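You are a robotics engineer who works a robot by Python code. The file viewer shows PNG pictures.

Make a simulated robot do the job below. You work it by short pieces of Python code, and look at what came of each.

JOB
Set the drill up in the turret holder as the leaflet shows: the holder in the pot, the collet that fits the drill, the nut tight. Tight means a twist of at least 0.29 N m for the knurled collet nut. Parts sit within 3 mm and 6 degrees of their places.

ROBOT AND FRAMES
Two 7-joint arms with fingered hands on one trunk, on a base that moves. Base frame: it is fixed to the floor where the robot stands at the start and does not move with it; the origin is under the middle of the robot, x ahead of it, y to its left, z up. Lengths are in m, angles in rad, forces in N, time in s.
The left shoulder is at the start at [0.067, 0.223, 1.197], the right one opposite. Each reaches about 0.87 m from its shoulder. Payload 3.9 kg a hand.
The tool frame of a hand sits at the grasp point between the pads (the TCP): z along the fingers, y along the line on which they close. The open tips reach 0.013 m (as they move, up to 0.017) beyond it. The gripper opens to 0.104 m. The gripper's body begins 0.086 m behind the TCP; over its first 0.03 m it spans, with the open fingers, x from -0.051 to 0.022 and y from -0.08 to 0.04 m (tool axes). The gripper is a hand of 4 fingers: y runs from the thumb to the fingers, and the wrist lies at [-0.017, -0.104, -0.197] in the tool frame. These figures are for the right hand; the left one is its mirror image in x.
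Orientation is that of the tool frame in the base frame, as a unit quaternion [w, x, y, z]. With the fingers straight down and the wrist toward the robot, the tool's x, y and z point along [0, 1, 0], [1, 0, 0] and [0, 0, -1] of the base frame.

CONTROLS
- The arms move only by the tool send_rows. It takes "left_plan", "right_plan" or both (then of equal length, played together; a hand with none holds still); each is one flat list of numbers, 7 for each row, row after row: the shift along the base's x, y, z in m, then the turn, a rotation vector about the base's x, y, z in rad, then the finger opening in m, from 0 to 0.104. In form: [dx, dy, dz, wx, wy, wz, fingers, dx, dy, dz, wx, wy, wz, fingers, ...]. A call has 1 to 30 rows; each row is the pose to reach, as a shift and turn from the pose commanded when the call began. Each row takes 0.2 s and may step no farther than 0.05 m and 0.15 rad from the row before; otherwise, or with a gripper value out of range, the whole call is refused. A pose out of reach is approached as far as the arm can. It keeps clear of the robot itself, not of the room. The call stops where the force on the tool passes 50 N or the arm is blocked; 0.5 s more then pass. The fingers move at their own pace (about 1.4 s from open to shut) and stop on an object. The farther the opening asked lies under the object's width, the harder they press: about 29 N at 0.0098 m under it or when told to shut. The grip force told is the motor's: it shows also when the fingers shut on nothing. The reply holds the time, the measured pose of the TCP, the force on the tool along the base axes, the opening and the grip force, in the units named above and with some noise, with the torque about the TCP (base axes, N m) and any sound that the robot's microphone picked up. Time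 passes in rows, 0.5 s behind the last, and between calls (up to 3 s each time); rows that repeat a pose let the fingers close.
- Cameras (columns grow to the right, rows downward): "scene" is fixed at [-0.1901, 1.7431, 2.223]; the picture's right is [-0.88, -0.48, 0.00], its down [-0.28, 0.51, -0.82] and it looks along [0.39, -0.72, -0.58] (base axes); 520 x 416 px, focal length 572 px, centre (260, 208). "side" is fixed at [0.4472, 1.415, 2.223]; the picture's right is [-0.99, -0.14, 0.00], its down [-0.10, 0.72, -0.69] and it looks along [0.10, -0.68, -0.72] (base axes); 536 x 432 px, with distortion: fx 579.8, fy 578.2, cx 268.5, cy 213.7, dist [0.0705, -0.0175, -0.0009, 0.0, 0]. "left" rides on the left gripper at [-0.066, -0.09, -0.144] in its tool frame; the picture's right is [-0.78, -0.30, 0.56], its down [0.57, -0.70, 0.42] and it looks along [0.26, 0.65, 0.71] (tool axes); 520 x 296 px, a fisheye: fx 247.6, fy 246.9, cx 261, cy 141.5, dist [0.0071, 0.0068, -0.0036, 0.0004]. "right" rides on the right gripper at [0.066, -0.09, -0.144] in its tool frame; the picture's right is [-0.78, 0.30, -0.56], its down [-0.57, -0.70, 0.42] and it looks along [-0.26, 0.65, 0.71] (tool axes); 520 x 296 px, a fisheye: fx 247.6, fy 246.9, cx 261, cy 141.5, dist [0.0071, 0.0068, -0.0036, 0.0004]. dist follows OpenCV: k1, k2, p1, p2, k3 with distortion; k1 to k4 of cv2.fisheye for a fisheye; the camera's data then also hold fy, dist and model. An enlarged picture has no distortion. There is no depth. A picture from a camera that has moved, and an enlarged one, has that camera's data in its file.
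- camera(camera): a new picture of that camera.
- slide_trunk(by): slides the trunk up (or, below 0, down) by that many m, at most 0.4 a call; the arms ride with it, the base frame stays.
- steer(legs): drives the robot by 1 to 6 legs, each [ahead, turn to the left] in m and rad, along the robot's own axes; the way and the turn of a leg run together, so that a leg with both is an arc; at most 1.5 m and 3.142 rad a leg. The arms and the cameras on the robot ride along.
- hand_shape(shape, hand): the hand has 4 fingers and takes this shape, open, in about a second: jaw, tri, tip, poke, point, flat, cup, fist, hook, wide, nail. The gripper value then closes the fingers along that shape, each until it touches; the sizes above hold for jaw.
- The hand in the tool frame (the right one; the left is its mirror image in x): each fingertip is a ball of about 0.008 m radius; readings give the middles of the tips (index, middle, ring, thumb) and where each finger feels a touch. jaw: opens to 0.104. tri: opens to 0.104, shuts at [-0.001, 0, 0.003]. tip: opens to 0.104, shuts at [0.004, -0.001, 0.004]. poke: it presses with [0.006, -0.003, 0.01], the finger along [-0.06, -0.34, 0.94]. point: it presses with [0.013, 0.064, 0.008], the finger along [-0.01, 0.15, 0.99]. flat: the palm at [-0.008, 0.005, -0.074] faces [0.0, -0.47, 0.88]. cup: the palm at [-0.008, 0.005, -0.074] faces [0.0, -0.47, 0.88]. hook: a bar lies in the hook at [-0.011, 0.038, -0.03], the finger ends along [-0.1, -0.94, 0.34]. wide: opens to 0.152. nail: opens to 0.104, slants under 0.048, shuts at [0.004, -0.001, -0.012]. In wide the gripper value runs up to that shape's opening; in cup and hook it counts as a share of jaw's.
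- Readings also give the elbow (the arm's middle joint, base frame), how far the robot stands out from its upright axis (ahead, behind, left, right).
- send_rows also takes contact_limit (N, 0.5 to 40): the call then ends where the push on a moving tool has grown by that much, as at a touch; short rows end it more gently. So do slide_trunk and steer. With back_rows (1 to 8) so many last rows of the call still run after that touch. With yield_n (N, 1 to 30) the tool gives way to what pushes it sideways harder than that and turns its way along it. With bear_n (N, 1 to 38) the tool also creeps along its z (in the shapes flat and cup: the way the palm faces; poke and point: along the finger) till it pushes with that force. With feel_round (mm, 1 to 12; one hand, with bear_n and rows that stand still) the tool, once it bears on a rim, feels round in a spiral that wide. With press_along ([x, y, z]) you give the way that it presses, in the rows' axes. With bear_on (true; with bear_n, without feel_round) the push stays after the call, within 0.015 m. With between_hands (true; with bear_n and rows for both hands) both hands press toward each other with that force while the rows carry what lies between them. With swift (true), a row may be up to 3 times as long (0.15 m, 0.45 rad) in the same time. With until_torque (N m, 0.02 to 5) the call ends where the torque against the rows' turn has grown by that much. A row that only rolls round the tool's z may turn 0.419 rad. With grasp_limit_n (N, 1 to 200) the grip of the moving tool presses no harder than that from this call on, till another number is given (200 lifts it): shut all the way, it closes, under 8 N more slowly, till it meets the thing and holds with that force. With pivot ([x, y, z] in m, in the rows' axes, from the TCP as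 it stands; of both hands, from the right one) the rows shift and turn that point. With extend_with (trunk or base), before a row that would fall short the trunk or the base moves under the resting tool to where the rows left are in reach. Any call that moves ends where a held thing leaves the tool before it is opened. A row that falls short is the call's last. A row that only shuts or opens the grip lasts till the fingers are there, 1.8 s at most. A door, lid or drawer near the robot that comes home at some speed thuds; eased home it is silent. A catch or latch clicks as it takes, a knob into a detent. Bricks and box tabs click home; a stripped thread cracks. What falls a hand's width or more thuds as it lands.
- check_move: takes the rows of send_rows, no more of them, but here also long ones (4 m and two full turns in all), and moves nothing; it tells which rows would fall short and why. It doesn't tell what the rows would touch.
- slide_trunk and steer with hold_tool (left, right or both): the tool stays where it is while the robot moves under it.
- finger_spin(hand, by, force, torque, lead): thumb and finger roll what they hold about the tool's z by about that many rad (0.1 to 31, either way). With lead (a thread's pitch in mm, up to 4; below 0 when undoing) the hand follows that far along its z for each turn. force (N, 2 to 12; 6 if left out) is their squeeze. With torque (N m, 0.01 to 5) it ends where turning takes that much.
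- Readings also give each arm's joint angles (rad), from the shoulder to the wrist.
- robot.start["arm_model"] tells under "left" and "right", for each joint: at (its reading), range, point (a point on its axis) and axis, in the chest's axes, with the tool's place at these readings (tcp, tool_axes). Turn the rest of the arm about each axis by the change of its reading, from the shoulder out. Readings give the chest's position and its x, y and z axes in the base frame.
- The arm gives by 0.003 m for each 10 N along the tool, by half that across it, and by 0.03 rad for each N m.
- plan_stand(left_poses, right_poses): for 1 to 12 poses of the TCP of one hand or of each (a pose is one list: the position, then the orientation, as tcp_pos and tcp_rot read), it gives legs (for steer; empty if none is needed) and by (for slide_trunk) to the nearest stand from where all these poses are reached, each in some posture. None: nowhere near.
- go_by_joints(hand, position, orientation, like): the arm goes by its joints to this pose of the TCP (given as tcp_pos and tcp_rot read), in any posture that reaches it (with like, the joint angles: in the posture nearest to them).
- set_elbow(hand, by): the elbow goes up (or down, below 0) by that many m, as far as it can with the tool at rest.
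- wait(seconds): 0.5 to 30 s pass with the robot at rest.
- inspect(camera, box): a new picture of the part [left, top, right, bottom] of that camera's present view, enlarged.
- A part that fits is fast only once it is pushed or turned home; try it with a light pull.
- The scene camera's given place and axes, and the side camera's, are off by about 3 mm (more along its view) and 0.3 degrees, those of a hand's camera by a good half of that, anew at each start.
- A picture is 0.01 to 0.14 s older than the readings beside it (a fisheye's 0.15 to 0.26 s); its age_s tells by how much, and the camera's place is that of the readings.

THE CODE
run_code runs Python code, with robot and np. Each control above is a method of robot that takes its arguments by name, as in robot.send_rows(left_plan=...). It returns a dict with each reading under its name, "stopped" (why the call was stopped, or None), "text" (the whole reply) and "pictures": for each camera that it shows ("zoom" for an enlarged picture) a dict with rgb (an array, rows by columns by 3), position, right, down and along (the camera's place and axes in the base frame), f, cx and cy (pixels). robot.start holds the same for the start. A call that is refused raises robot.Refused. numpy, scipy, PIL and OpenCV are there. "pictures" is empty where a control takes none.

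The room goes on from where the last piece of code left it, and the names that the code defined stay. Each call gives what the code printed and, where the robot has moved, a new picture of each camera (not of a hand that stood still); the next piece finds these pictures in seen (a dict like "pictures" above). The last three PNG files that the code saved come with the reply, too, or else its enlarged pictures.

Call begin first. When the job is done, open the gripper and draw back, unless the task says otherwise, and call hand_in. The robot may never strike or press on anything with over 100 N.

Request:
begin()

```text
The code runs in /workdir/runs/start0.
time_s: 0.0
left_tcp_pos: [0.3795, 0.4788, 1.1146]
left_tcp_rot: [0.0, 0.708, 0.707, 0.001]
left_wrist_force: [0.5, 0.2, -1.1]
left_moment: [0.02, 0.01, 0.01]
left_finger_gap: 0.1038
left_grip_force: 0.1
left_shape: jaw
left_fingertips: [[-0.0121, 0.0587, 0.0023], [0.0111, 0.0595, 0.0039], [0.0344, 0.0598, -0.0007], [-0.0001, -0.0599, 0.0007]]
left_joint angles: [-0.143, 0.908, 0.88, 2.323, 1.246, -1.854, 0.178]
left_elbow: [0.0559, 0.4669, 1.0371]
right_tcp_pos: [0.5044, -0.0136, 1.1799]
right_tcp_rot: [-0.001, 0.708, 0.707, 0.0]
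right_wrist_force: [0.3, 0.3, -0.7]
right_moment: [0.01, -0.02, -0.04]
right_finger_gap: 0.1034
right_grip_force: 0.0
right_shape: jaw
right_fingertips: [[0.0123, 0.0585, 0.003], [-0.011, 0.0602, 0.004], [-0.035, 0.0586, -0.0005], [0.0004, -0.0598, 0.0012]]
right_joint angles: [1.398, 0.824, -0.836, 2.171, 1.126, -1.874, 1.447]
right_elbow: [0.3505, -0.3471, 1.2272]
trunk travel left (down, up): [-0.65, 0.29]
robot x, y, heading: [0.0021, 0.0007, 0.0]
stands out: [0.582, 0.235, 0.537, 0.416]
chest position: [0.0001, -0.0003, 1.1959]
chest axes: [[1.0, 0.0, -0.0001], [0.0, 1.0, -0.0001], [0.0001, 0.0001, 1.0]]
at 0 s; pictures: scene, right, left, side
```

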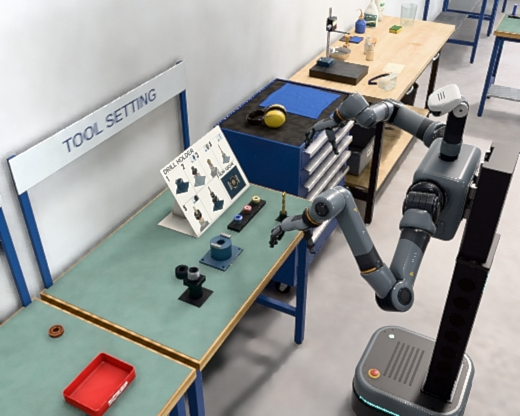

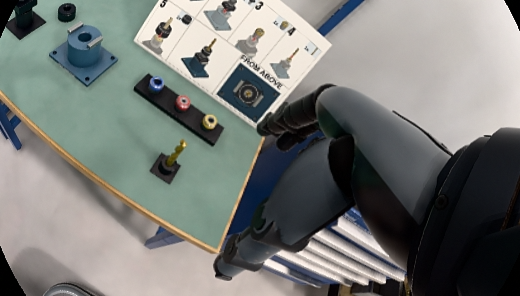

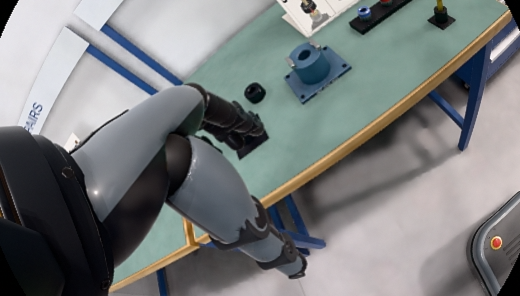

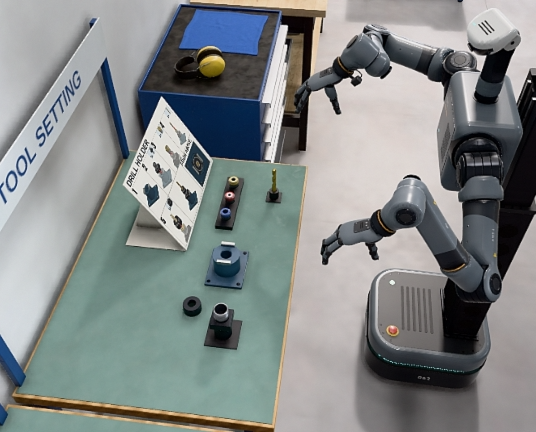

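```python
from PIL import Image
import cv2
print(robot.start.keys())
for k,v in robot.start['pictures'].items():
    print(k,{a:(b if a!='rgb' else b.shape) for a,b in v.items()})
def save(im,name,scale=1):
    im=Image.fromarray(im)
    if scale!=1: im=im.resize((int(im.width*scale),int(im.height*scale)),Image.LANCZOS)
    im.save(name)
r=robot.inspect(camera='scene',box=[150,115,260,245]); save(r['pictures']['zoom']['rgb'],'a.png')
print({a:(b if a!='rgb' else b.shape) for a,b in r['pictures']['zoom'].items()})
r=robot.inspect(camera='right',box=[130,0,340,140]); save(r['pictures']['zoom']['rgb'],'b.png')
r=robot.inspect(camera='side',box=[160,160,300,360]); save(r['pictures']['zoom']['rgb'],'c.png')
print(r['text'])
```

```text
dict_keys(['stopped', 'text', 'time_s', 'left_tcp_pos', 'left_tcp_rot', 'left_wrist_force', 'left_moment', 'left_finger_gap', 'left_grip_force', 'left_shape', 'left_fingertips', 'left_joint angles', 'left_elbow', 'right_tcp_pos', 'right_tcp_rot', 'right_wrist_force', 'right_moment', 'right_finger_gap', 'right_grip_force', 'right_shape', 'right_fingertips', 'right_joint angles', 'right_elbow', 'trunk travel left (down, up)', 'robot x, y, heading', 'stands out', 'chest position', 'chest axes', 'pictures', 'arm_model'])
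scene {'position': array([-0.1901,  1.7431,  2.223 ]), 'right': array([-0.8765, -0.4814,  0.    ]), 'down': array([-0.2775,  0.5052, -0.8172]), 'along': array([ 0.3934, -0.7163, -0.5764]), 'f': 571.5, 'cx': 260.0, 'cy': 208.0, 'age_s': 0.041, 'rgb': (416, 520, 3)}
right {'position': array([0.4154, 0.0532, 1.3235]), 'right': array([ 0.2957, -0.7762,  0.5569]), 'down': array([-0.701 , -0.5723, -0.4255]), 'along': array([ 0.649 , -0.2645, -0.7134]), 'f': 247.6, 'cx': 261.0, 'cy': 141.5, 'fy': 246.9, 'dist': array([ 0.0071,  0.0068, -0.0036,  0.0004]), 'model': 'fisheye', 'age_s': 0.212, 'rgb': (296, 520, 3)}
left {'position': array([0.2895, 0.4112, 1.2571]), 'right': array([-0.2963, -0.7767, -0.556 ]), 'down': array([-0.7019,  0.5718, -0.4247]), 'along': array([ 0.6477,  0.2644, -0.7145]), 'f': 247.6, 'cx': 261.0, 'cy': 141.5, 'fy': 246.9, 'dist': array([ 0.0071,  0.0068, -0.0036,  0.0004]), 'model': 'fisheye', 'age_s': 0.185, 'rgb': (296, 520, 3)}
side {'position': array([0.4472, 1.415 , 2.223 ]), 'right': array([-0.9896, -0.1438,  0.    ]), 'down': array([-0.1042,  0.717 , -0.6892]), 'along': array([ 0.0991, -0.6821, -0.7245]), 'f': 579.8, 'cx': 268.5, 'cy': 213.7, 'fy': 578.2, 'dist': array([ 0.0705, -0.0175, -0.0009,  0.    ,  0.    ]), 'model': 'radial', 'age_s': 0.034, 'rgb': (432, 536, 3)}
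{'position': array([-0.1901,  1.7431,  2.223 ]), 'right': array([-0.8765, -0.4814,  0.    ]), 'down': array([-0.2775,  0.5052, -0.8172]), 'along': array([ 0.3934, -0.7163, -0.5764]), 'f': 1828.7, 'cx': 436.0, 'cy': 297.6, 'age_s': 0.041, 'rgb': (416, 520, 3)}
2.17 times; it has an f, cx and cy of its own
at 0 s; pictures: a.png, b.png, c.png
```

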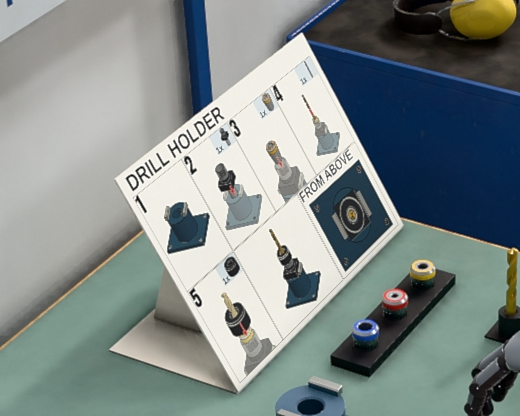

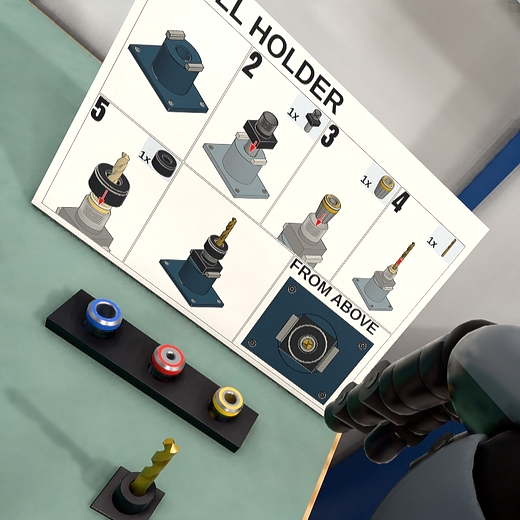

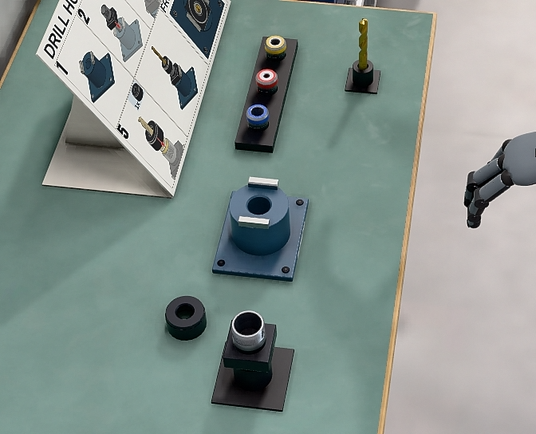

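```python
def zoom(cam,box,name=None,scale=1):
    r=robot.inspect(camera=cam,box=box); p=r['pictures']['zoom']
    if name: save(p['rgb'],name,scale)
    return p
zoom('right',[160,0,250,70],'a.png',1.7)
zoom('right',[235,15,325,90],'b.png',1.7)
zoom('right',[195,40,285,125],'c.png',1.7)
```

```text
at 0 s; pictures: a.png, b.png, c.png
```

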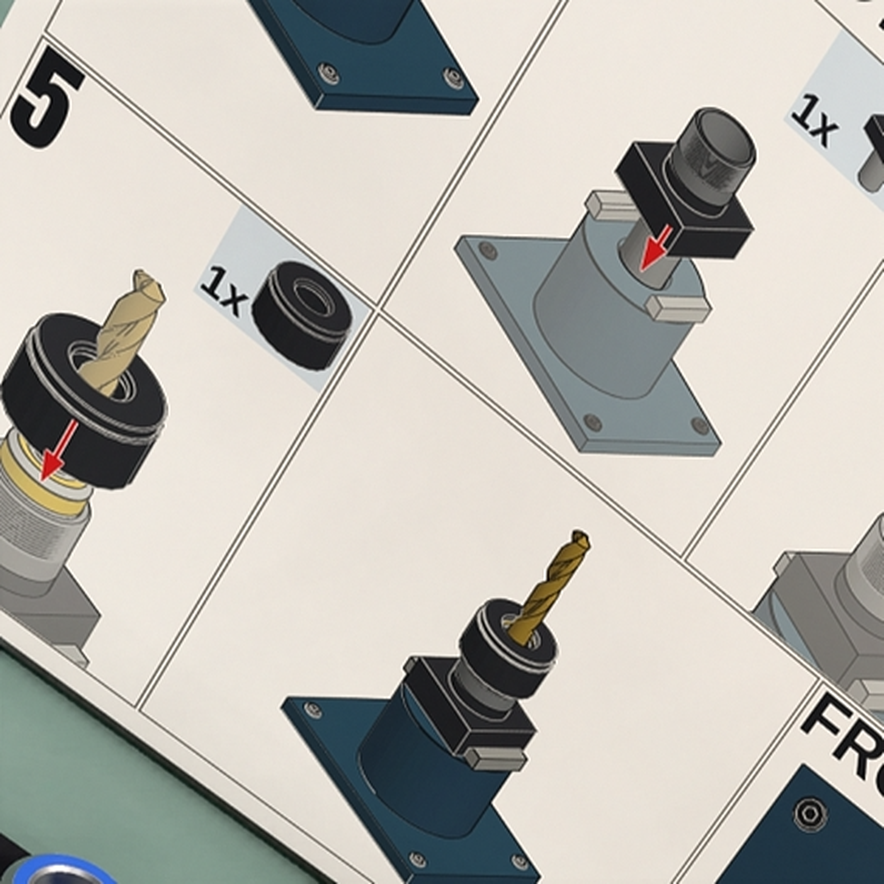

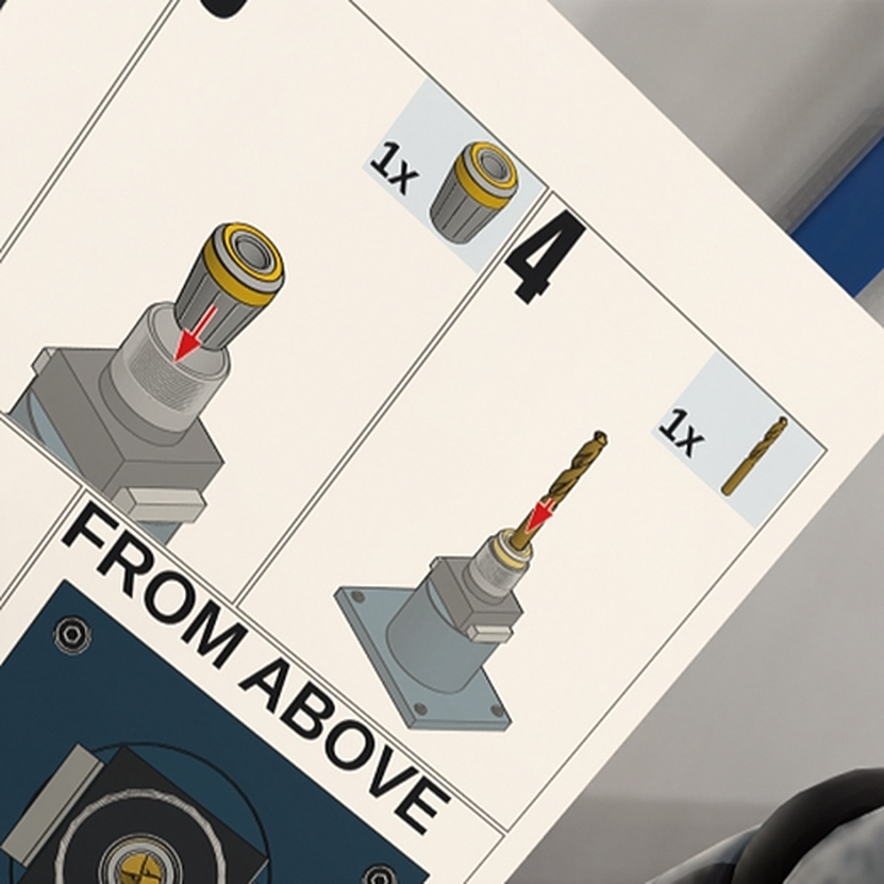

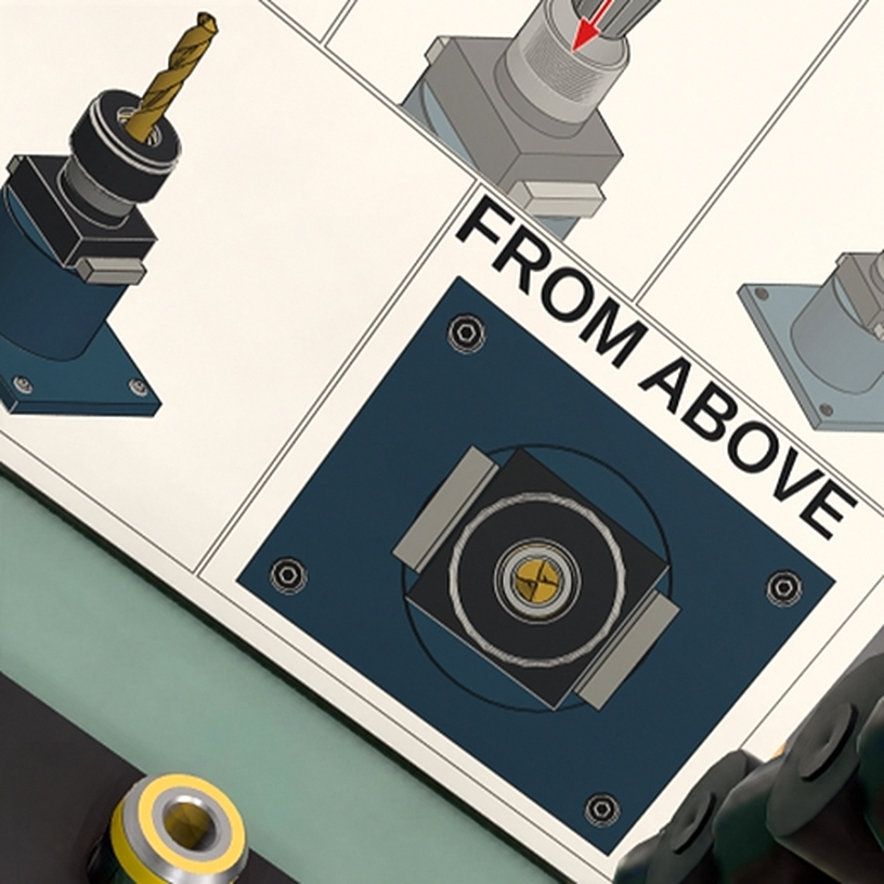

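```python
Z={}
Z['s1']=zoom('side',[172,282,252,352],'a.png',1.7)
Z['s2']=zoom('side',[190,230,270,295],'b.png',1.7)
Z['s3']=zoom('side',[205,160,295,235],'c.png',1.7)
for k in Z: print(Z[k]['rgb'].shape, Z[k]['f'],Z[k]['cx'],Z[k]['cy'],Z[k]['along'])
```

```text
(434, 536, 3) 3600.4 617.9 -424.5 [ 0.0991 -0.6821 -0.7245]
(434, 536, 3) 3863.6 524.1 -108.7 [ 0.0991 -0.6821 -0.7245]
(434, 536, 3) 3345.4 374.5 310.4 [ 0.0991 -0.6821 -0.7245]
at 0 s; pictures: a.png, b.png, c.png
```

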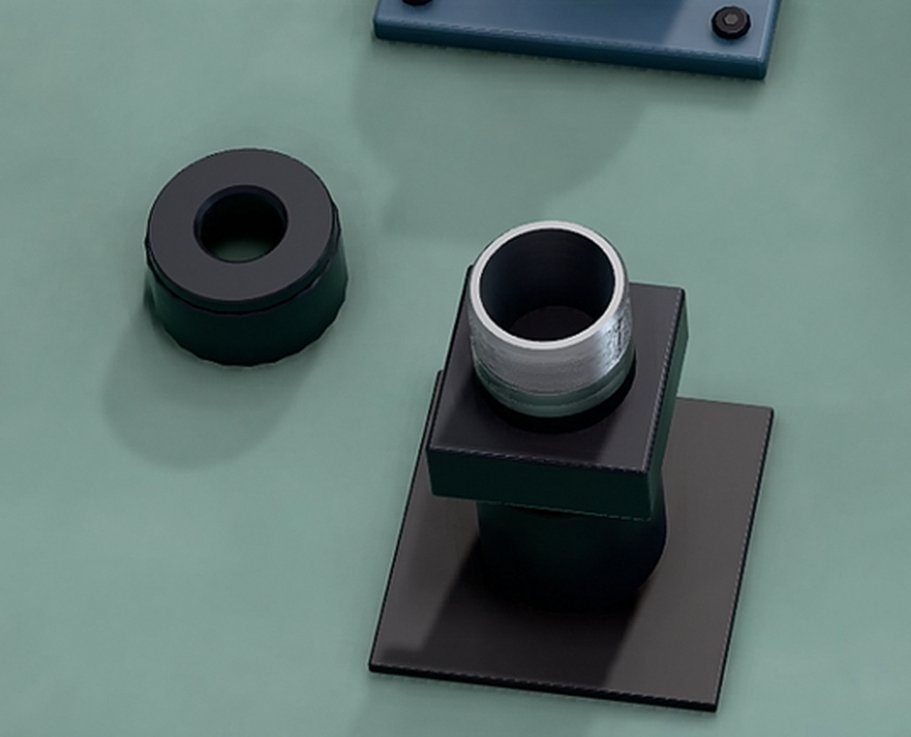

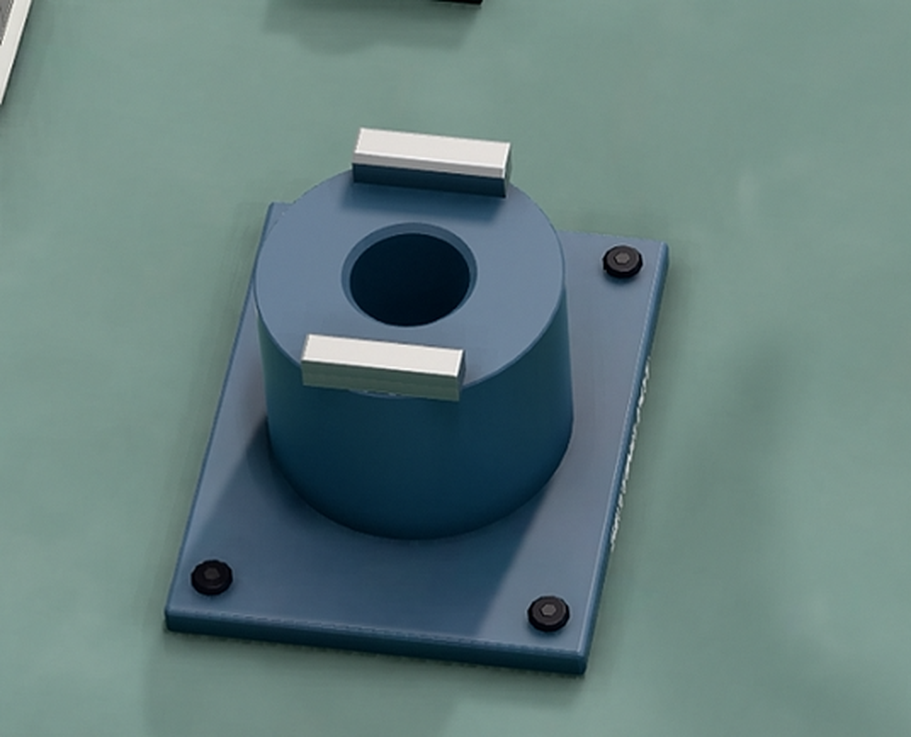

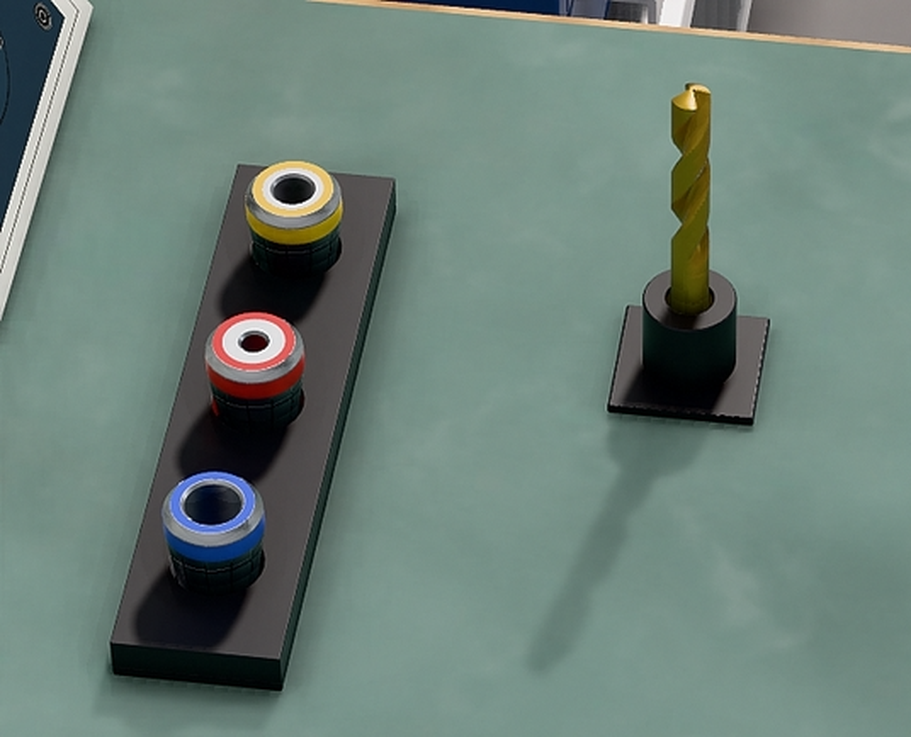

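```python
Z['r1']=zoom('right',[125,65,235,190],'a.png',1.7)
Z['r2']=zoom('right',[0,0,125,100],'b.png',1.7)
Z['l1']=zoom('left',[230,30,360,160],'c.png',1.7)
for k in Z: print(Z[k]['rgb'].shape, Z[k]['f'],Z[k]['cx'],Z[k]['cy'],Z[k]['along'])
```

```text
(434, 536, 3) 3600.4 617.9 -424.5 [ 0.0991 -0.6821 -0.7245]
(434, 536, 3) 3863.6 524.1 -108.7 [ 0.0991 -0.6821 -0.7245]
(434, 536, 3) 3345.4 374.5 310.4 [ 0.0991 -0.6821 -0.7245]
(520, 520, 3) 899.2 591.9 320.9 [ 0.649  -0.2645 -0.7134]
(520, 520, 3) 265.9 569.9 569.9 [ 0.649  -0.2645 -0.7134]
(520, 520, 3) 877.9 119.5 450.3 [ 0.6477  0.2644 -0.7145]
at 0 s; pictures: a.png, b.png, c.png
```

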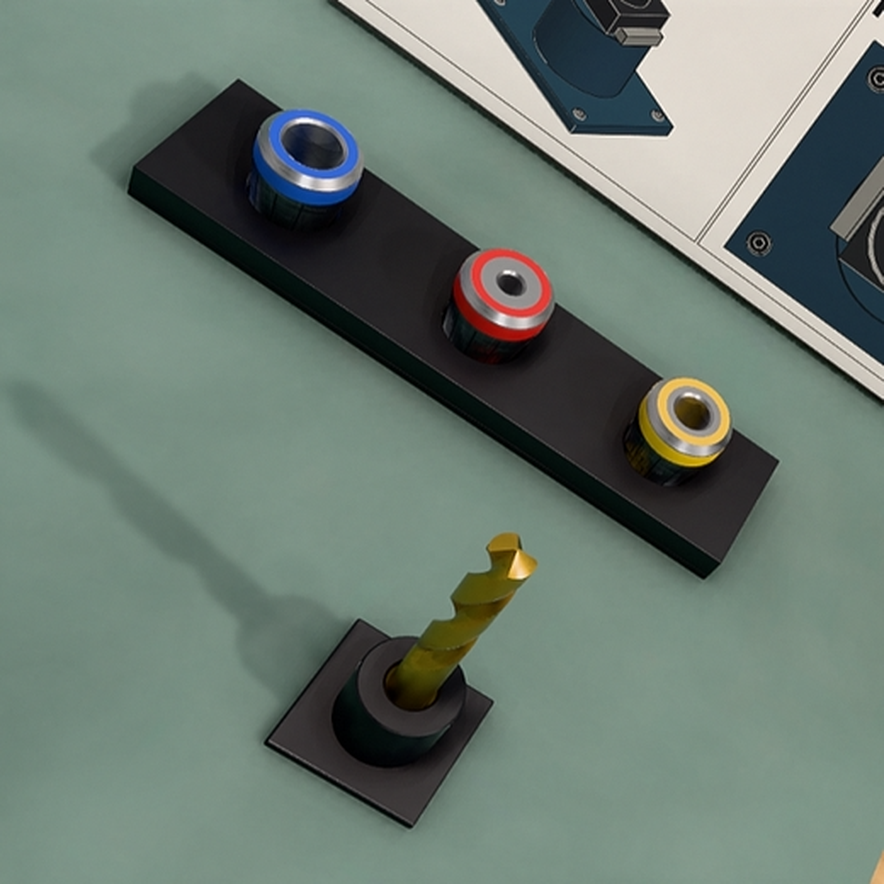

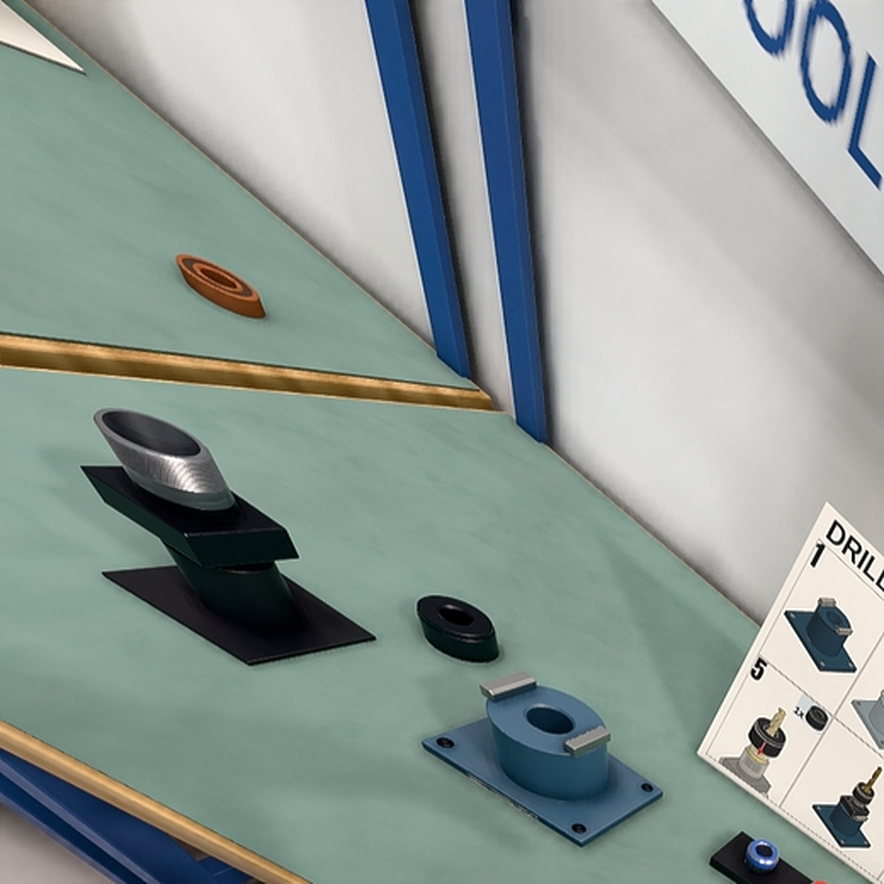

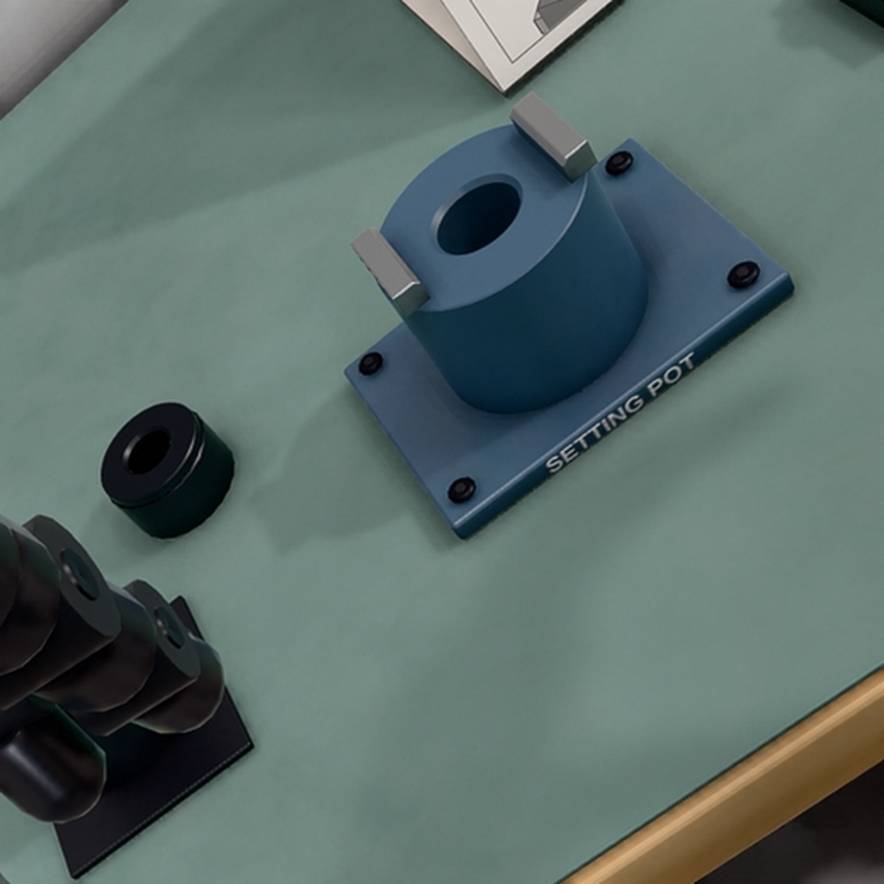

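```python
np.set_printoptions(precision=4,suppress=True,linewidth=160)
def ray(p,u,v,s=1.0):
    u=(u+0.5)/s-0.5 if False else u/s; v=v/s
    x=(u-p['cx'])/p['f']; y=(v-p['cy'])/p.get('fy',p['f'])
    if p.get('model')=='fisheye':
        q=cv2.fisheye.undistortPoints(np.array([[[x,y]]],float),np.eye(3),np.array(p['dist'],float))[0,0]; x,y=q
    elif p.get('model')=='radial':
        q=cv2.undistortPoints(np.array([[[x,y]]],float),np.eye(3),np.array(p['dist'],float))[0,0]; x,y=q
    d=np.array(p['along'])+x*np.array(p['right'])+y*np.array(p['down'])
    return np.array(p['position']),d/np.linalg.norm(d)
def tri(*rays):
    A=np.zeros((3,3));b=np.zeros(3)
    for o,d in rays:
        M=np.eye(3)-np.outer(d,d);A+=M;b+=M@o
    X=np.linalg.solve(A,b)
    return X,[round(float(np.linalg.norm(np.cross(X-o,d))),4) for o,d in rays]
def onz(r,z):
    o,d=r; return o+d*(z-o[2])/d[2]
def proj(p,X,s=1.0):
    X=np.atleast_2d(X)-p['position']
    x=X@p['right'];y=X@p['down'];z=X@p['along']
    if p.get('model')=='fisheye':
        r=np.hypot(x,y);th=np.arctan2(r,z);k=p['dist']
        td=th*(1+k[0]*th**2+k[1]*th**4+k[2]*th**6+k[3]*th**8)
        a=x/r*td;b=y/r*td
    elif p.get('model')=='radial':
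        a=x/z;b=y/z;r2=a*a+b*b;k=p['dist'];c=1+k[0]*r2+k[1]*r2*r2
        a,b=a*c+2*k[2]*a*b,b*c+k[2]*(r2+2*b*b)
    else: a=x/z;b=y/z
    return np.c_[a*p['f']+p['cx'],b*p.get('fy',p['f'])+p['cy']]*s
S=1.7
print('pot hole',tri(ray(Z['s2'],409,274,S),ray(Z['l1'],477,213,S),ray(Z['r2'],549,719,S)))
print('pot screws',tri(ray(Z['s2'],549,611,S),ray(Z['l1'],461,488,S),ray(Z['r2'],444,742,S)))
print('pot screws',tri(ray(Z['s2'],623,259,S),ray(Z['l1'],743,273,S),ray(Z['r2'],579,828,S)))
print('pot screws',tri(ray(Z['s2'],212,575,S),ray(Z['l1'],370,362,S)))
print('pot corner',tri(ray(Z['s2'],584,674,S),ray(Z['l1'],463,540,S)))
print('nut top',tri(ray(Z['s1'],241,223,S),ray(Z['l1'],149,451,S),ray(Z['r2'],453,614,S)))
print('holder top',tri(ray(Z['s1'],548,284,S),ray(Z['r2'],148,433,S)))
print('holder plate',tri(ray(Z['s1'],772,409,S),ray(Z['r2'],249,663,S),ray(Z['l1'],253,745,S)))
print('holder plate',tri(ray(Z['s1'],717,707,S),ray(Z['r2'],104,573,S),ray(Z['l1'],75,877,S)))
print('yellow',tri(ray(Z['s3'],293,188,S),ray(Z['r1'],691,411,S)))
print('red',tri(ray(Z['s3'],254,341,S),ray(Z['r1'],510,283,S)))
print('blue',tri(ray(Z['s3'],212,501,S),ray(Z['r1'],313,143,S)))
print('drill tip',tri(ray(Z['s3'],692,88,S),ray(Z['r1'],516,550,S)))
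print('drill stand top',tri(ray(Z['s3'],690,298,S),ray(Z['r1'],411,686,S)))
print('drill plate',tri(ray(Z['s3'],752,420,S),ray(Z['r1'],266,741,S)))
print(robot.start['arm_model'])
```

```text
pot hole (array([0.7245, 0.3662, 0.9201]), [0.0007, 0.001, 0.0005])
pot screws (array([0.68  , 0.4246, 0.8628]), [0.0009, 0.0011, 0.0003])
pot screws (array([0.6814, 0.3069, 0.8626]), [0.0007, 0.0006, 0.0003])
pot screws (array([0.7681, 0.4255, 0.8624]), [0.0009, 0.0009])
pot corner (array([0.6696, 0.4349, 0.8516]), [0.0009, 0.0009])
nut top (array([0.793 , 0.5204, 0.8792]), [0.0009, 0.0018, 0.0012])
holder top (array([0.6916, 0.5866, 0.9666]), [0.0004, 0.0004])
holder plate (array([0.649 , 0.5402, 0.8526]), [0.0012, 0.0005, 0.001])
holder plate (array([0.648 , 0.6289, 0.8524]), [0.0019, 0.0009, 0.0015])
yellow (array([0.7677, 0.0237, 0.8953]), [0.0004, 0.0004])
red (array([0.7672, 0.098 , 0.8947]), [0.0001, 0.0001])
blue (array([0.7665, 0.1727, 0.895 ]), [0.0001, 0.0001])
drill tip (array([0.6278, 0.0466, 0.9799]), [0.0, 0.0])
drill stand top (array([0.6278, 0.0465, 0.8847]), [0.0, 0.0])
drill plate (array([0.6034, 0.0706, 0.854 ]), [0.0003, 0.0003])
{'left': {'at': [-0.14364, 0.90792, 0.88, 2.32373, 1.24651, -1.85389, 0.17837], 'range': [[-1.15192, 2.96706], [-0.40143, 2.56563], [-2.56563, 2.56563], [0.03491, 2.51327], [-2.86234, 2.86234], [-2.00713, 2.00713], [-3.00197, 3.00197]], 'point': [[0.0698, 0.1534, 0.0001], [0.0669, 0.2228, 0.0003], [0.0567, 0.291, -0.0524], [0.0536, 0.465, -0.1599], [0.1291, 0.4737, -0.0762], [0.2738, 0.4948, 0.1139], [0.3069, 0.4948, 0.07]], 'axis': [[0.0, -0.9553, -0.2956], [0.9897, 0.0423, -0.1367], [0.1175, -0.7858, 0.6072], [0.7107, -0.3605, -0.6041], [-0.5864, 0.1706, -0.7918], [-0.1419, -0.9841, -0.107], [-0.6019, 0.0, 0.7986]], 'slides': [False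, False, False, False, False, False, False], 'tcp': [0.3782, 0.478, -0.0827], 'tool_axes': [[0.0001, 1.0, 0.0001], [1.0, -0.0001, 0.0001], [0.0001, 0.0001, -1.0]]}, 'right': {'at': [1.39818, 0.82362, -0.83514, 2.17032, 1.12486, -1.87483, 1.44653], 'range': [[-1.15192, 2.96706], [-0.40143, 2.56563], [-2.56563, 2.56563], [0.03491, 2.51327], [-2.86234, 2.86234], [-2.00713, 2.00713], [-3.00197, 3.00197]], 'point': [[0.0698, -0.1537, 0.0001], [0.0901, -0.2182, 0.0163], [0.1641, -0.2634, 0.0168], [0.3511, -0.3455, 0.0293], [0.3709, -0.2418, 0.0698], [0.4, -0.0302, 0.1788], [0.4331, -0.0302, 0.1349]], 'axis': [[0.0, -0.9554, 0.2954], [-0.1716, -0.291, -0.9412], [0.8531, -0.5217, 0.0057], [-0.2034, -0.3224, 0.9245], [-0.0848, 0.9465, 0.3114], [0.7923, -0.1255, 0.597], [0.6018, 0.0005, -0.7986]], 'slides': [False, False, False, False, False, False, False], 'tcp': [0.5045, -0.0132, -0.0177], 'tool_axes': [[0.001, 1.0, 0.0013], [1.0, -0.001, 0.0], [0.0, 0.0013, -1.0]]}}
at 0 s; pictures: none, as the robot has not moved
```

```python
P0=robot.start['pictures']
sd=P0['side']
for px,z in [((366,335),0.2),((376,272),0.2),((490,345),0.2),((310,165),0.85),((274,425),0.85)]:
    print(px,onz(ray(sd,*px),z))
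def dist_on(p,a,b,z,s=S): return round(float(np.linalg.norm(onz(ray(p,*a,s),z)-onz(ray(p,*b,s),z))),4)
print('nut OD',dist_on(Z['s1'],(147,220),(335,226),.879),'hole',dist_on(Z['s1'],(194,222),(288,225),.879))
print('holder OD',dist_on(Z['s1'],(470,282),(627,286),.9666),'ID',dist_on(Z['s1'],(481,282),(615,286),.9666))
print('pot OD',dist_on(Z['s2'],(255,272),(565,276),.92),'chamf',dist_on(Z['s2'],(341,272),(477,276),.92),dist_on(Z['s2'],(349,278),(470,280),.918))
print('yellow OD',dist_on(Z['s3'],(246,202),(342,206),.891),'bore',dist_on(Z['s3'],(274,189),(313,190),.894))
print('red bore',dist_on(Z['s3'],(241,342),(267,343),.894),'blue',dist_on(Z['s3'],(186,502),(239,503),.894))
print('drill',dist_on(Z['s3'],(671,270),(709,270),.90))
print('flange corner',tri(ray(Z['s1'],684,288,S),ray(Z['r2'],183,534,S)),tri(ray(Z['s1'],649,473,S),ray(Z['r2'],80,467,S)),tri(ray(Z['s1'],471,266,S),ray(Z['r2'],290,531,S)))
print('flange bottom',tri(ray(Z['s1'],688,332,S),ray(Z['r2'],194,566,S)))
# leaflet
L=zoom('right',[128,0,335,135]); 
lp=zoom('scene',[150,115,260,245])
print('leaf BL',tri(ray(L,*(0,0)),ray(lp,238,393)) if False else onz(ray(lp,238,393),0.853),onz(ray(lp,404,226),0.853))
save(L['rgb'],'a.png',1.7)
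```

```text
(366, 335) [0.2415 0.1189 0.2   ]
(376, 272) [ 0.2068 -0.2073  0.2   ]
(490, 345) [-0.2377  0.0909  0.2   ]
(310, 165) [ 0.5236 -0.1355  0.85  ]
(274, 425) [0.5205 0.8182 0.85  ]
nut OD 0.0499 hole 0.0249
holder OD 0.0386 ID 0.0329
pot OD 0.0797 chamf 0.035 0.0311
yellow OD 0.033 bore 0.0134
red bore 0.0087 blue 0.0172
drill 0.0128
flange corner (array([0.6652, 0.5586, 0.9303]), [0.0003, 0.0003]) (array([0.6641, 0.6126, 0.9295]), [0.0006, 0.0006]) (array([0.7209, 0.5582, 0.9286]), [0.0012, 0.0012])
flange bottom (array([0.6632, 0.559 , 0.9101]), [0.0017, 0.0017])
leaf BL [0.8585 0.3315 0.853 ] [ 0.8658 -0.0881  0.853 ]
at 0 s; pictures: a.png
```

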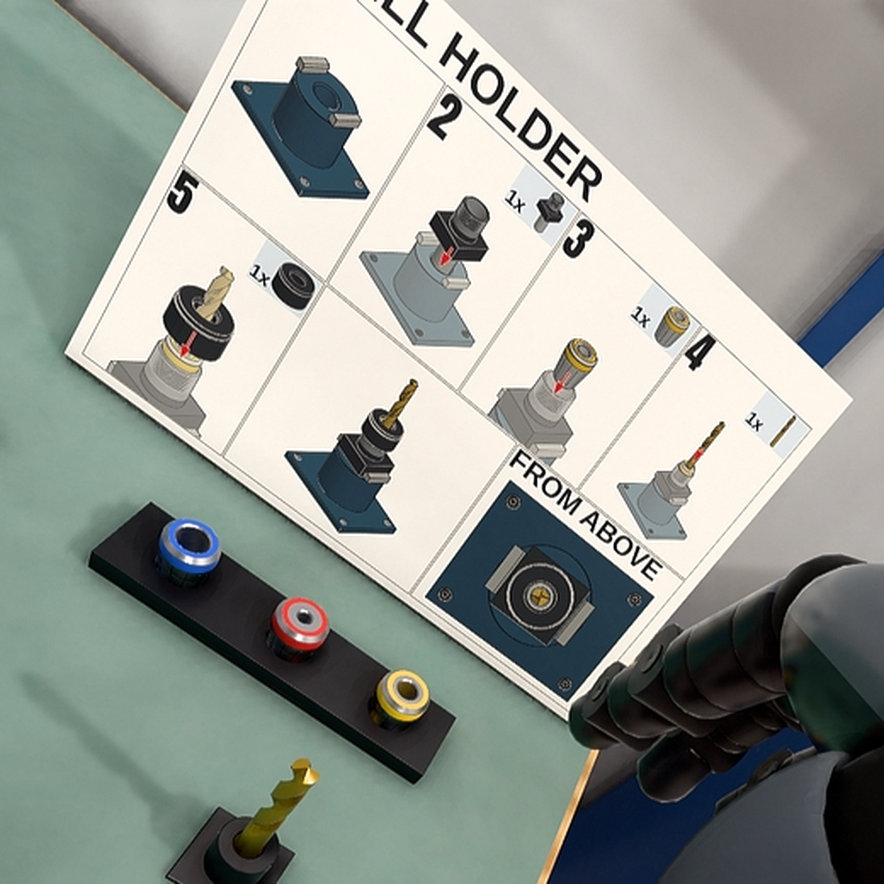

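```python
from scipy.spatial.transform import Rotation as Rot
def Rq(q): return Rot.from_quat([q[1],q[2],q[3],q[0]])
def qR(R): 
    q=R.as_quat(); return [float(q[3]),float(q[0]),float(q[1]),float(q[2])]
R0=Rot.from_matrix(np.array([[0,1,0],[1,0,0],[0,0,-1.]]).T)
def Ryaw(deg): return Rot.from_rotvec([0,0,np.radians(deg)])*R0
r=robot.steer(legs=[[0,1.0],[0.235,0],[0,-1.0]])
print(r['text']); last=r
```

```text
time_s: 7.0
left_tcp_pos: [0.5149, 0.679, 1.115]
left_tcp_rot: [0.001, 0.709, 0.705, 0.0]
left_wrist_force: [-0.1, 0.5, 0.6]
left_moment: [-0.01, 0.0, -0.01]
left_finger_gap: 0.1038
left_grip_force: 0.1
left_shape: jaw
left_fingertips: [[-0.0121, 0.0587, 0.0023], [0.0111, 0.0595, 0.0039], [0.0344, 0.0598, -0.0007], [-0.0001, -0.0599, 0.0007]]
left_joint angles: [-0.143, 0.909, 0.88, 2.323, 1.246, -1.854, 0.18]
left_elbow: [0.1897, 0.6676, 1.0375]
right_tcp_pos: [0.6383, 0.1875, 1.179]
right_tcp_rot: [-0.001, 0.709, 0.705, -0.001]
right_wrist_force: [0.8, 0.2, -0.2]
right_moment: [-0.01, -0.02, -0.02]
right_finger_gap: 0.1037
right_grip_force: 0.1
right_shape: jaw
right_fingertips: [[0.0123, 0.0585, 0.003], [-0.011, 0.0602, 0.004], [-0.0358, 0.0597, -0.0001], [0.0004, -0.0598, 0.0012]]
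right_joint angles: [1.396, 0.824, -0.834, 2.173, 1.124, -1.874, 1.447]
right_elbow: [0.482, -0.1433, 1.2251]
trunk travel left (down, up): [-0.65, 0.29]
robot x, y, heading: [0.1344, 0.2014, -0.004]
stands out: [0.582, 0.235, 0.537, 0.416]
chest position: [0.1338, 0.2031, 1.1973]
chest axes: [[1.0, -0.0045, -0.0001], [0.0045, 1.0, -0.0005], [0.0001, 0.0005, 1.0]]
at 7 s; pictures: scene, right, left, side
```

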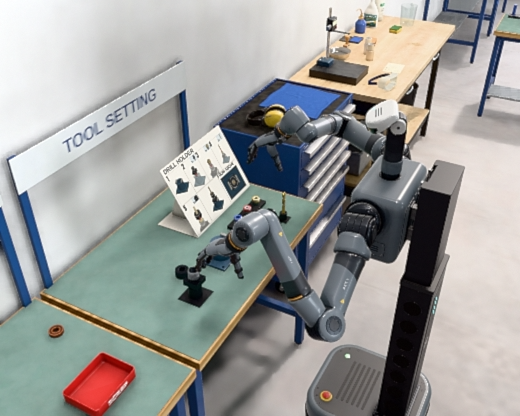

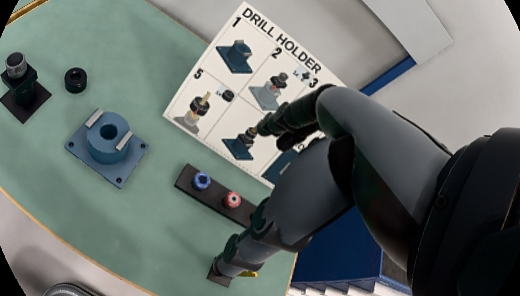

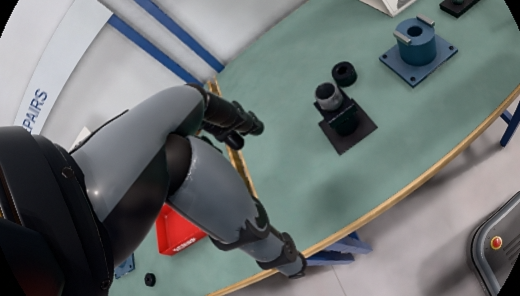

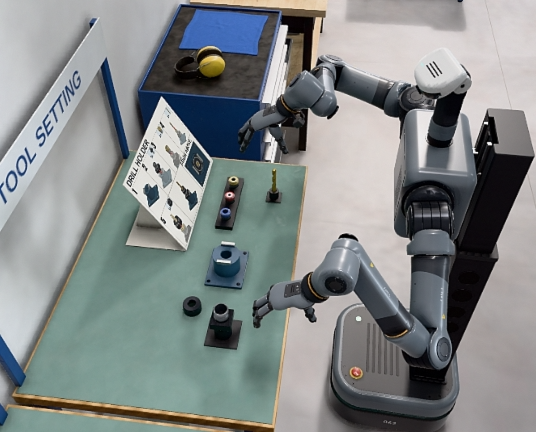

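```python
GR={'left':0.104,'right':0.104}
def pose(h,r=None):
    r=r or last
    return np.array(r[h+'_tcp_pos']),Rq(r[h+'_tcp_rot'])
def meas(h,n=3):
    global last
    ps=[];qs=[];fs=[];ms=[]
    for i in range(n):
        last=robot.wait(seconds=0.5); p,R=pose(h); ps.append(p); qs.append(R.as_quat()); fs.append(last[h+'_wrist_force']); ms.append(last[h+'_moment'])
    meas.F=np.mean(fs,0); meas.M=np.mean(ms,0)
    return np.mean(ps,0),Rot.from_quat(qs).mean()
def brief(h,r=None):
    r=r or last
    p,R=pose(h,r)
    print(h,'t',r['time_s'],'p',p,'rot',np.degrees((R*R0.inv()).as_rotvec()).round(1),'F',r[h+'_wrist_force'],'M',r[h+'_moment'],'gap',r[h+'_finger_gap'],'gf',r[h+'_grip_force'],'stop',r['stopped'])
def extra(r=None):
    r=r or last
    for l in r['text'].split('\n'):
        if not l.startswith(('left_','right_','time_s','trunk travel','robot x','stands out','chest')): print('  >',l)
def mkrows(d,w,g,step=0.03,astep=0.1,hold=0):
    d=np.array(d,float);w=np.array(w,float)
    n=max(1,int(np.ceil(max(np.linalg.norm(d)/step,np.linalg.norm(w)/astep))))
    rows=[list(d*(i/n))+list(w*(i/n))+[g] for i in range(1,n+1)]
    return rows+[rows[-1]]*hold
def send(h,rows,**kw):
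    global last
    last=robot.send_rows(**{h+'_plan':[float(x) for r in rows for x in r]},**kw)
    GR[h]=rows[-1][6]
    return last
def rel(h,d=(0,0,0),w=(0,0,0),g=None,step=0.03,astep=0.1,hold=0,quiet=False,**kw):
    g=GR[h] if g is None else g
    rows=mkrows(d,w,g,step,astep,hold)
    assert len(rows)<=30,len(rows)
    r=send(h,rows,**kw)
    if not quiet: brief(h); extra()
    return r
def goto(h,p=None,R=None,g=None,n=1,**kw):
    p0,Rc=meas(h,n)
    d=np.zeros(3) if p is None else np.array(p)-p0
    w=np.zeros(3) if R is None else (R*Rc.inv()).as_rotvec()
    return rel(h,d,w,g,**kw)
def chk(h,poses):
    p0,Rc=pose(h)
    rows=[list(np.array(p)-p0)+list((R*Rc.inv()).as_rotvec())+[GR[h]] for p,R in poses]
    print(robot.check_move(**{h+'_plan':[float(x) for r in rows for x in r]})['text'])
def shape(h,s):
    global last
    last=robot.hand_shape(shape=s,hand=h); GR[h]=0.104; print(last[h+'_fingertips'],last[h+'_finger_gap'],last['stopped'])
shape('left','tri')
chk('left',[((0.69,0.587,1.1),R0),((0.69,0.587,0.925),R0),((0.69,0.587,1.02),R0),((0.7245,0.366,1.02),R0),((0.7245,0.366,0.93),R0),((0.793,0.52,1.0),R0),((0.793,0.52,0.87),R0)])
chk('right',[((0.7677,0.024,1.05),R0),((0.7677,0.024,0.89),R0),((0.7677,0.024,1.05),R0),((0.7245,0.366,1.05),R0),((0.7245,0.366,0.98),R0)])
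```

```text
[[-0.0121, 0.0587, 0.0023], [0.0111, 0.0595, 0.0039], [0.0302, -0.0065, -0.0509], [-0.0001, -0.0599, 0.0007]] 0.1039 None
every row is in reach
left fingertips at the last pose, as now bent (base frame): [[0.852, 0.508, 0.866], [0.853, 0.531, 0.865], [0.786, 0.55, 0.921], [0.733, 0.52, 0.869]]
every row is in reach
right fingertips at the last pose, as now bent (base frame): [[0.783, 0.377, 0.977], [0.784, 0.354, 0.976], [0.784, 0.33, 0.98], [0.664, 0.365, 0.979]]
at 8 s; pictures: scene, side
```

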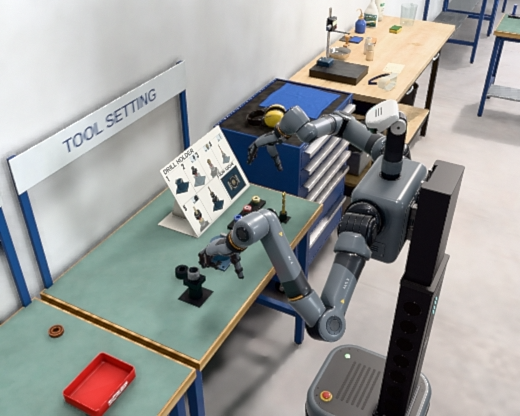

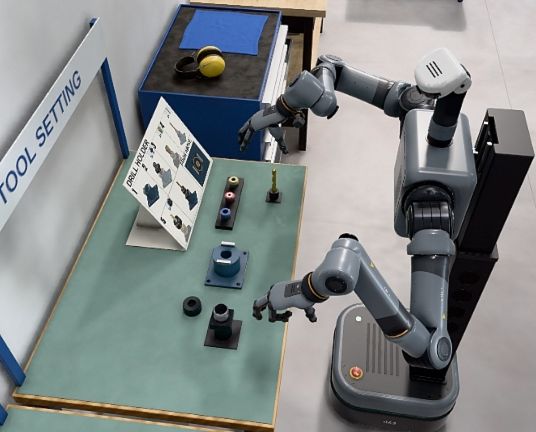

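```python
def look(cam,X,half=0.05,name=None,scale=1.7,zh=None):
    p=robot.camera(camera=cam)['pictures'][cam]
    X=np.array(X,float); zh=half if zh is None else zh
    pts=np.array([X+np.array(s)*[half,half,zh] for s in [(1,0,0),(-1,0,0),(0,1,0),(0,-1,0),(0,0,1),(0,0,-1),(.7,.7,0),(-.7,.7,0),(.7,-.7,0),(-.7,-.7,0)]])
    uv=proj(p,pts); H,W=p['rgb'].shape[:2]
    box=[max(0,uv[:,0].min()),max(0,uv[:,1].min()),min(W,uv[:,0].max()),min(H,uv[:,1].max())]
    z=zoom(cam,[int(round(b)) for b in box],name,scale)
    return z
def topview(p,c,z,half=0.04,ppm=10000,grid=True):
    # image up = +x, image left = +y
    n=int(2*half*ppm); a=(np.arange(n)+0.5)/ppm-half
    Y,X=np.meshgrid(c[1]-a,c[0]-a)
    uv=proj(p,np.c_[X.ravel(),Y.ravel(),np.full(n*n,z)]).astype(np.float32)-0.5
    im=cv2.remap(p['rgb'],uv[:,0].reshape(n,n),uv[:,1].reshape(n,n),cv2.INTER_CUBIC)
    return im
def gam(im,g=0.6): return (255*(im/255.)**g).astype(np.uint8)
def circ(c,r,n=72):
    t=np.linspace(0,2*np.pi,n,endpoint=False); return np.c_[c[0]+r*np.cos(t),c[1]+r*np.sin(t),np.full(n,c[2])]
def overlay(p,ptsets,name,scale=1.7,g=1.0):
    im=np.array(Image.fromarray(gam(p['rgb'],g)).resize((int(p['rgb'].shape[1]*scale),int(p['rgb'].shape[0]*scale)),Image.LANCZOS))
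    cols=[(255,0,0),(0,255,0),(255,0,255),(0,255,255),(255,128,0)]
    for i,pts in enumerate(ptsets):
        for u,v in proj(p,pts,scale):
            cv2.circle(im,(int(round((u-.5)*16)),int(round((v-.5)*16))),18,cols[i%5],-1,cv2.LINE_AA,4)
    if name: Image.fromarray(im).save(name)
    return im
HOLD=np.array([0.692,0.586,0.9666]); POT=np.array([0.7245,0.3662,0.92]); NUT=np.array([0.793,0.5204,0.879])
YEL=np.array([0.7677,0.0237,0.895]); DRL=np.array([0.6278,0.0466,0.98])
goto('left',(0.66,0.60,1.06),R0,hold=2)
robot.wait(seconds=0.5)
V={}
V['h1']=look('left',HOLD-[0,0,0.03],0.06,'a.png')
V['p1']=look('left',POT,0.06,'b.png')
V['p2']=look('right',POT,0.06,'c.png')
```

```text
left t 10.3 p [0.6609 0.6008 1.0597] rot [-0.1 -0.1 -0.2] F [-0.3, -0.2, 0.3] M [0.01, 0.0, 0.01] gap 0.1038 gf 0.1 stop None
  > left joints allow a turn about the tool's z of: [3.316, -2.443]
at 11 s; pictures: scene, left, side, a.png, b.png, c.png
```

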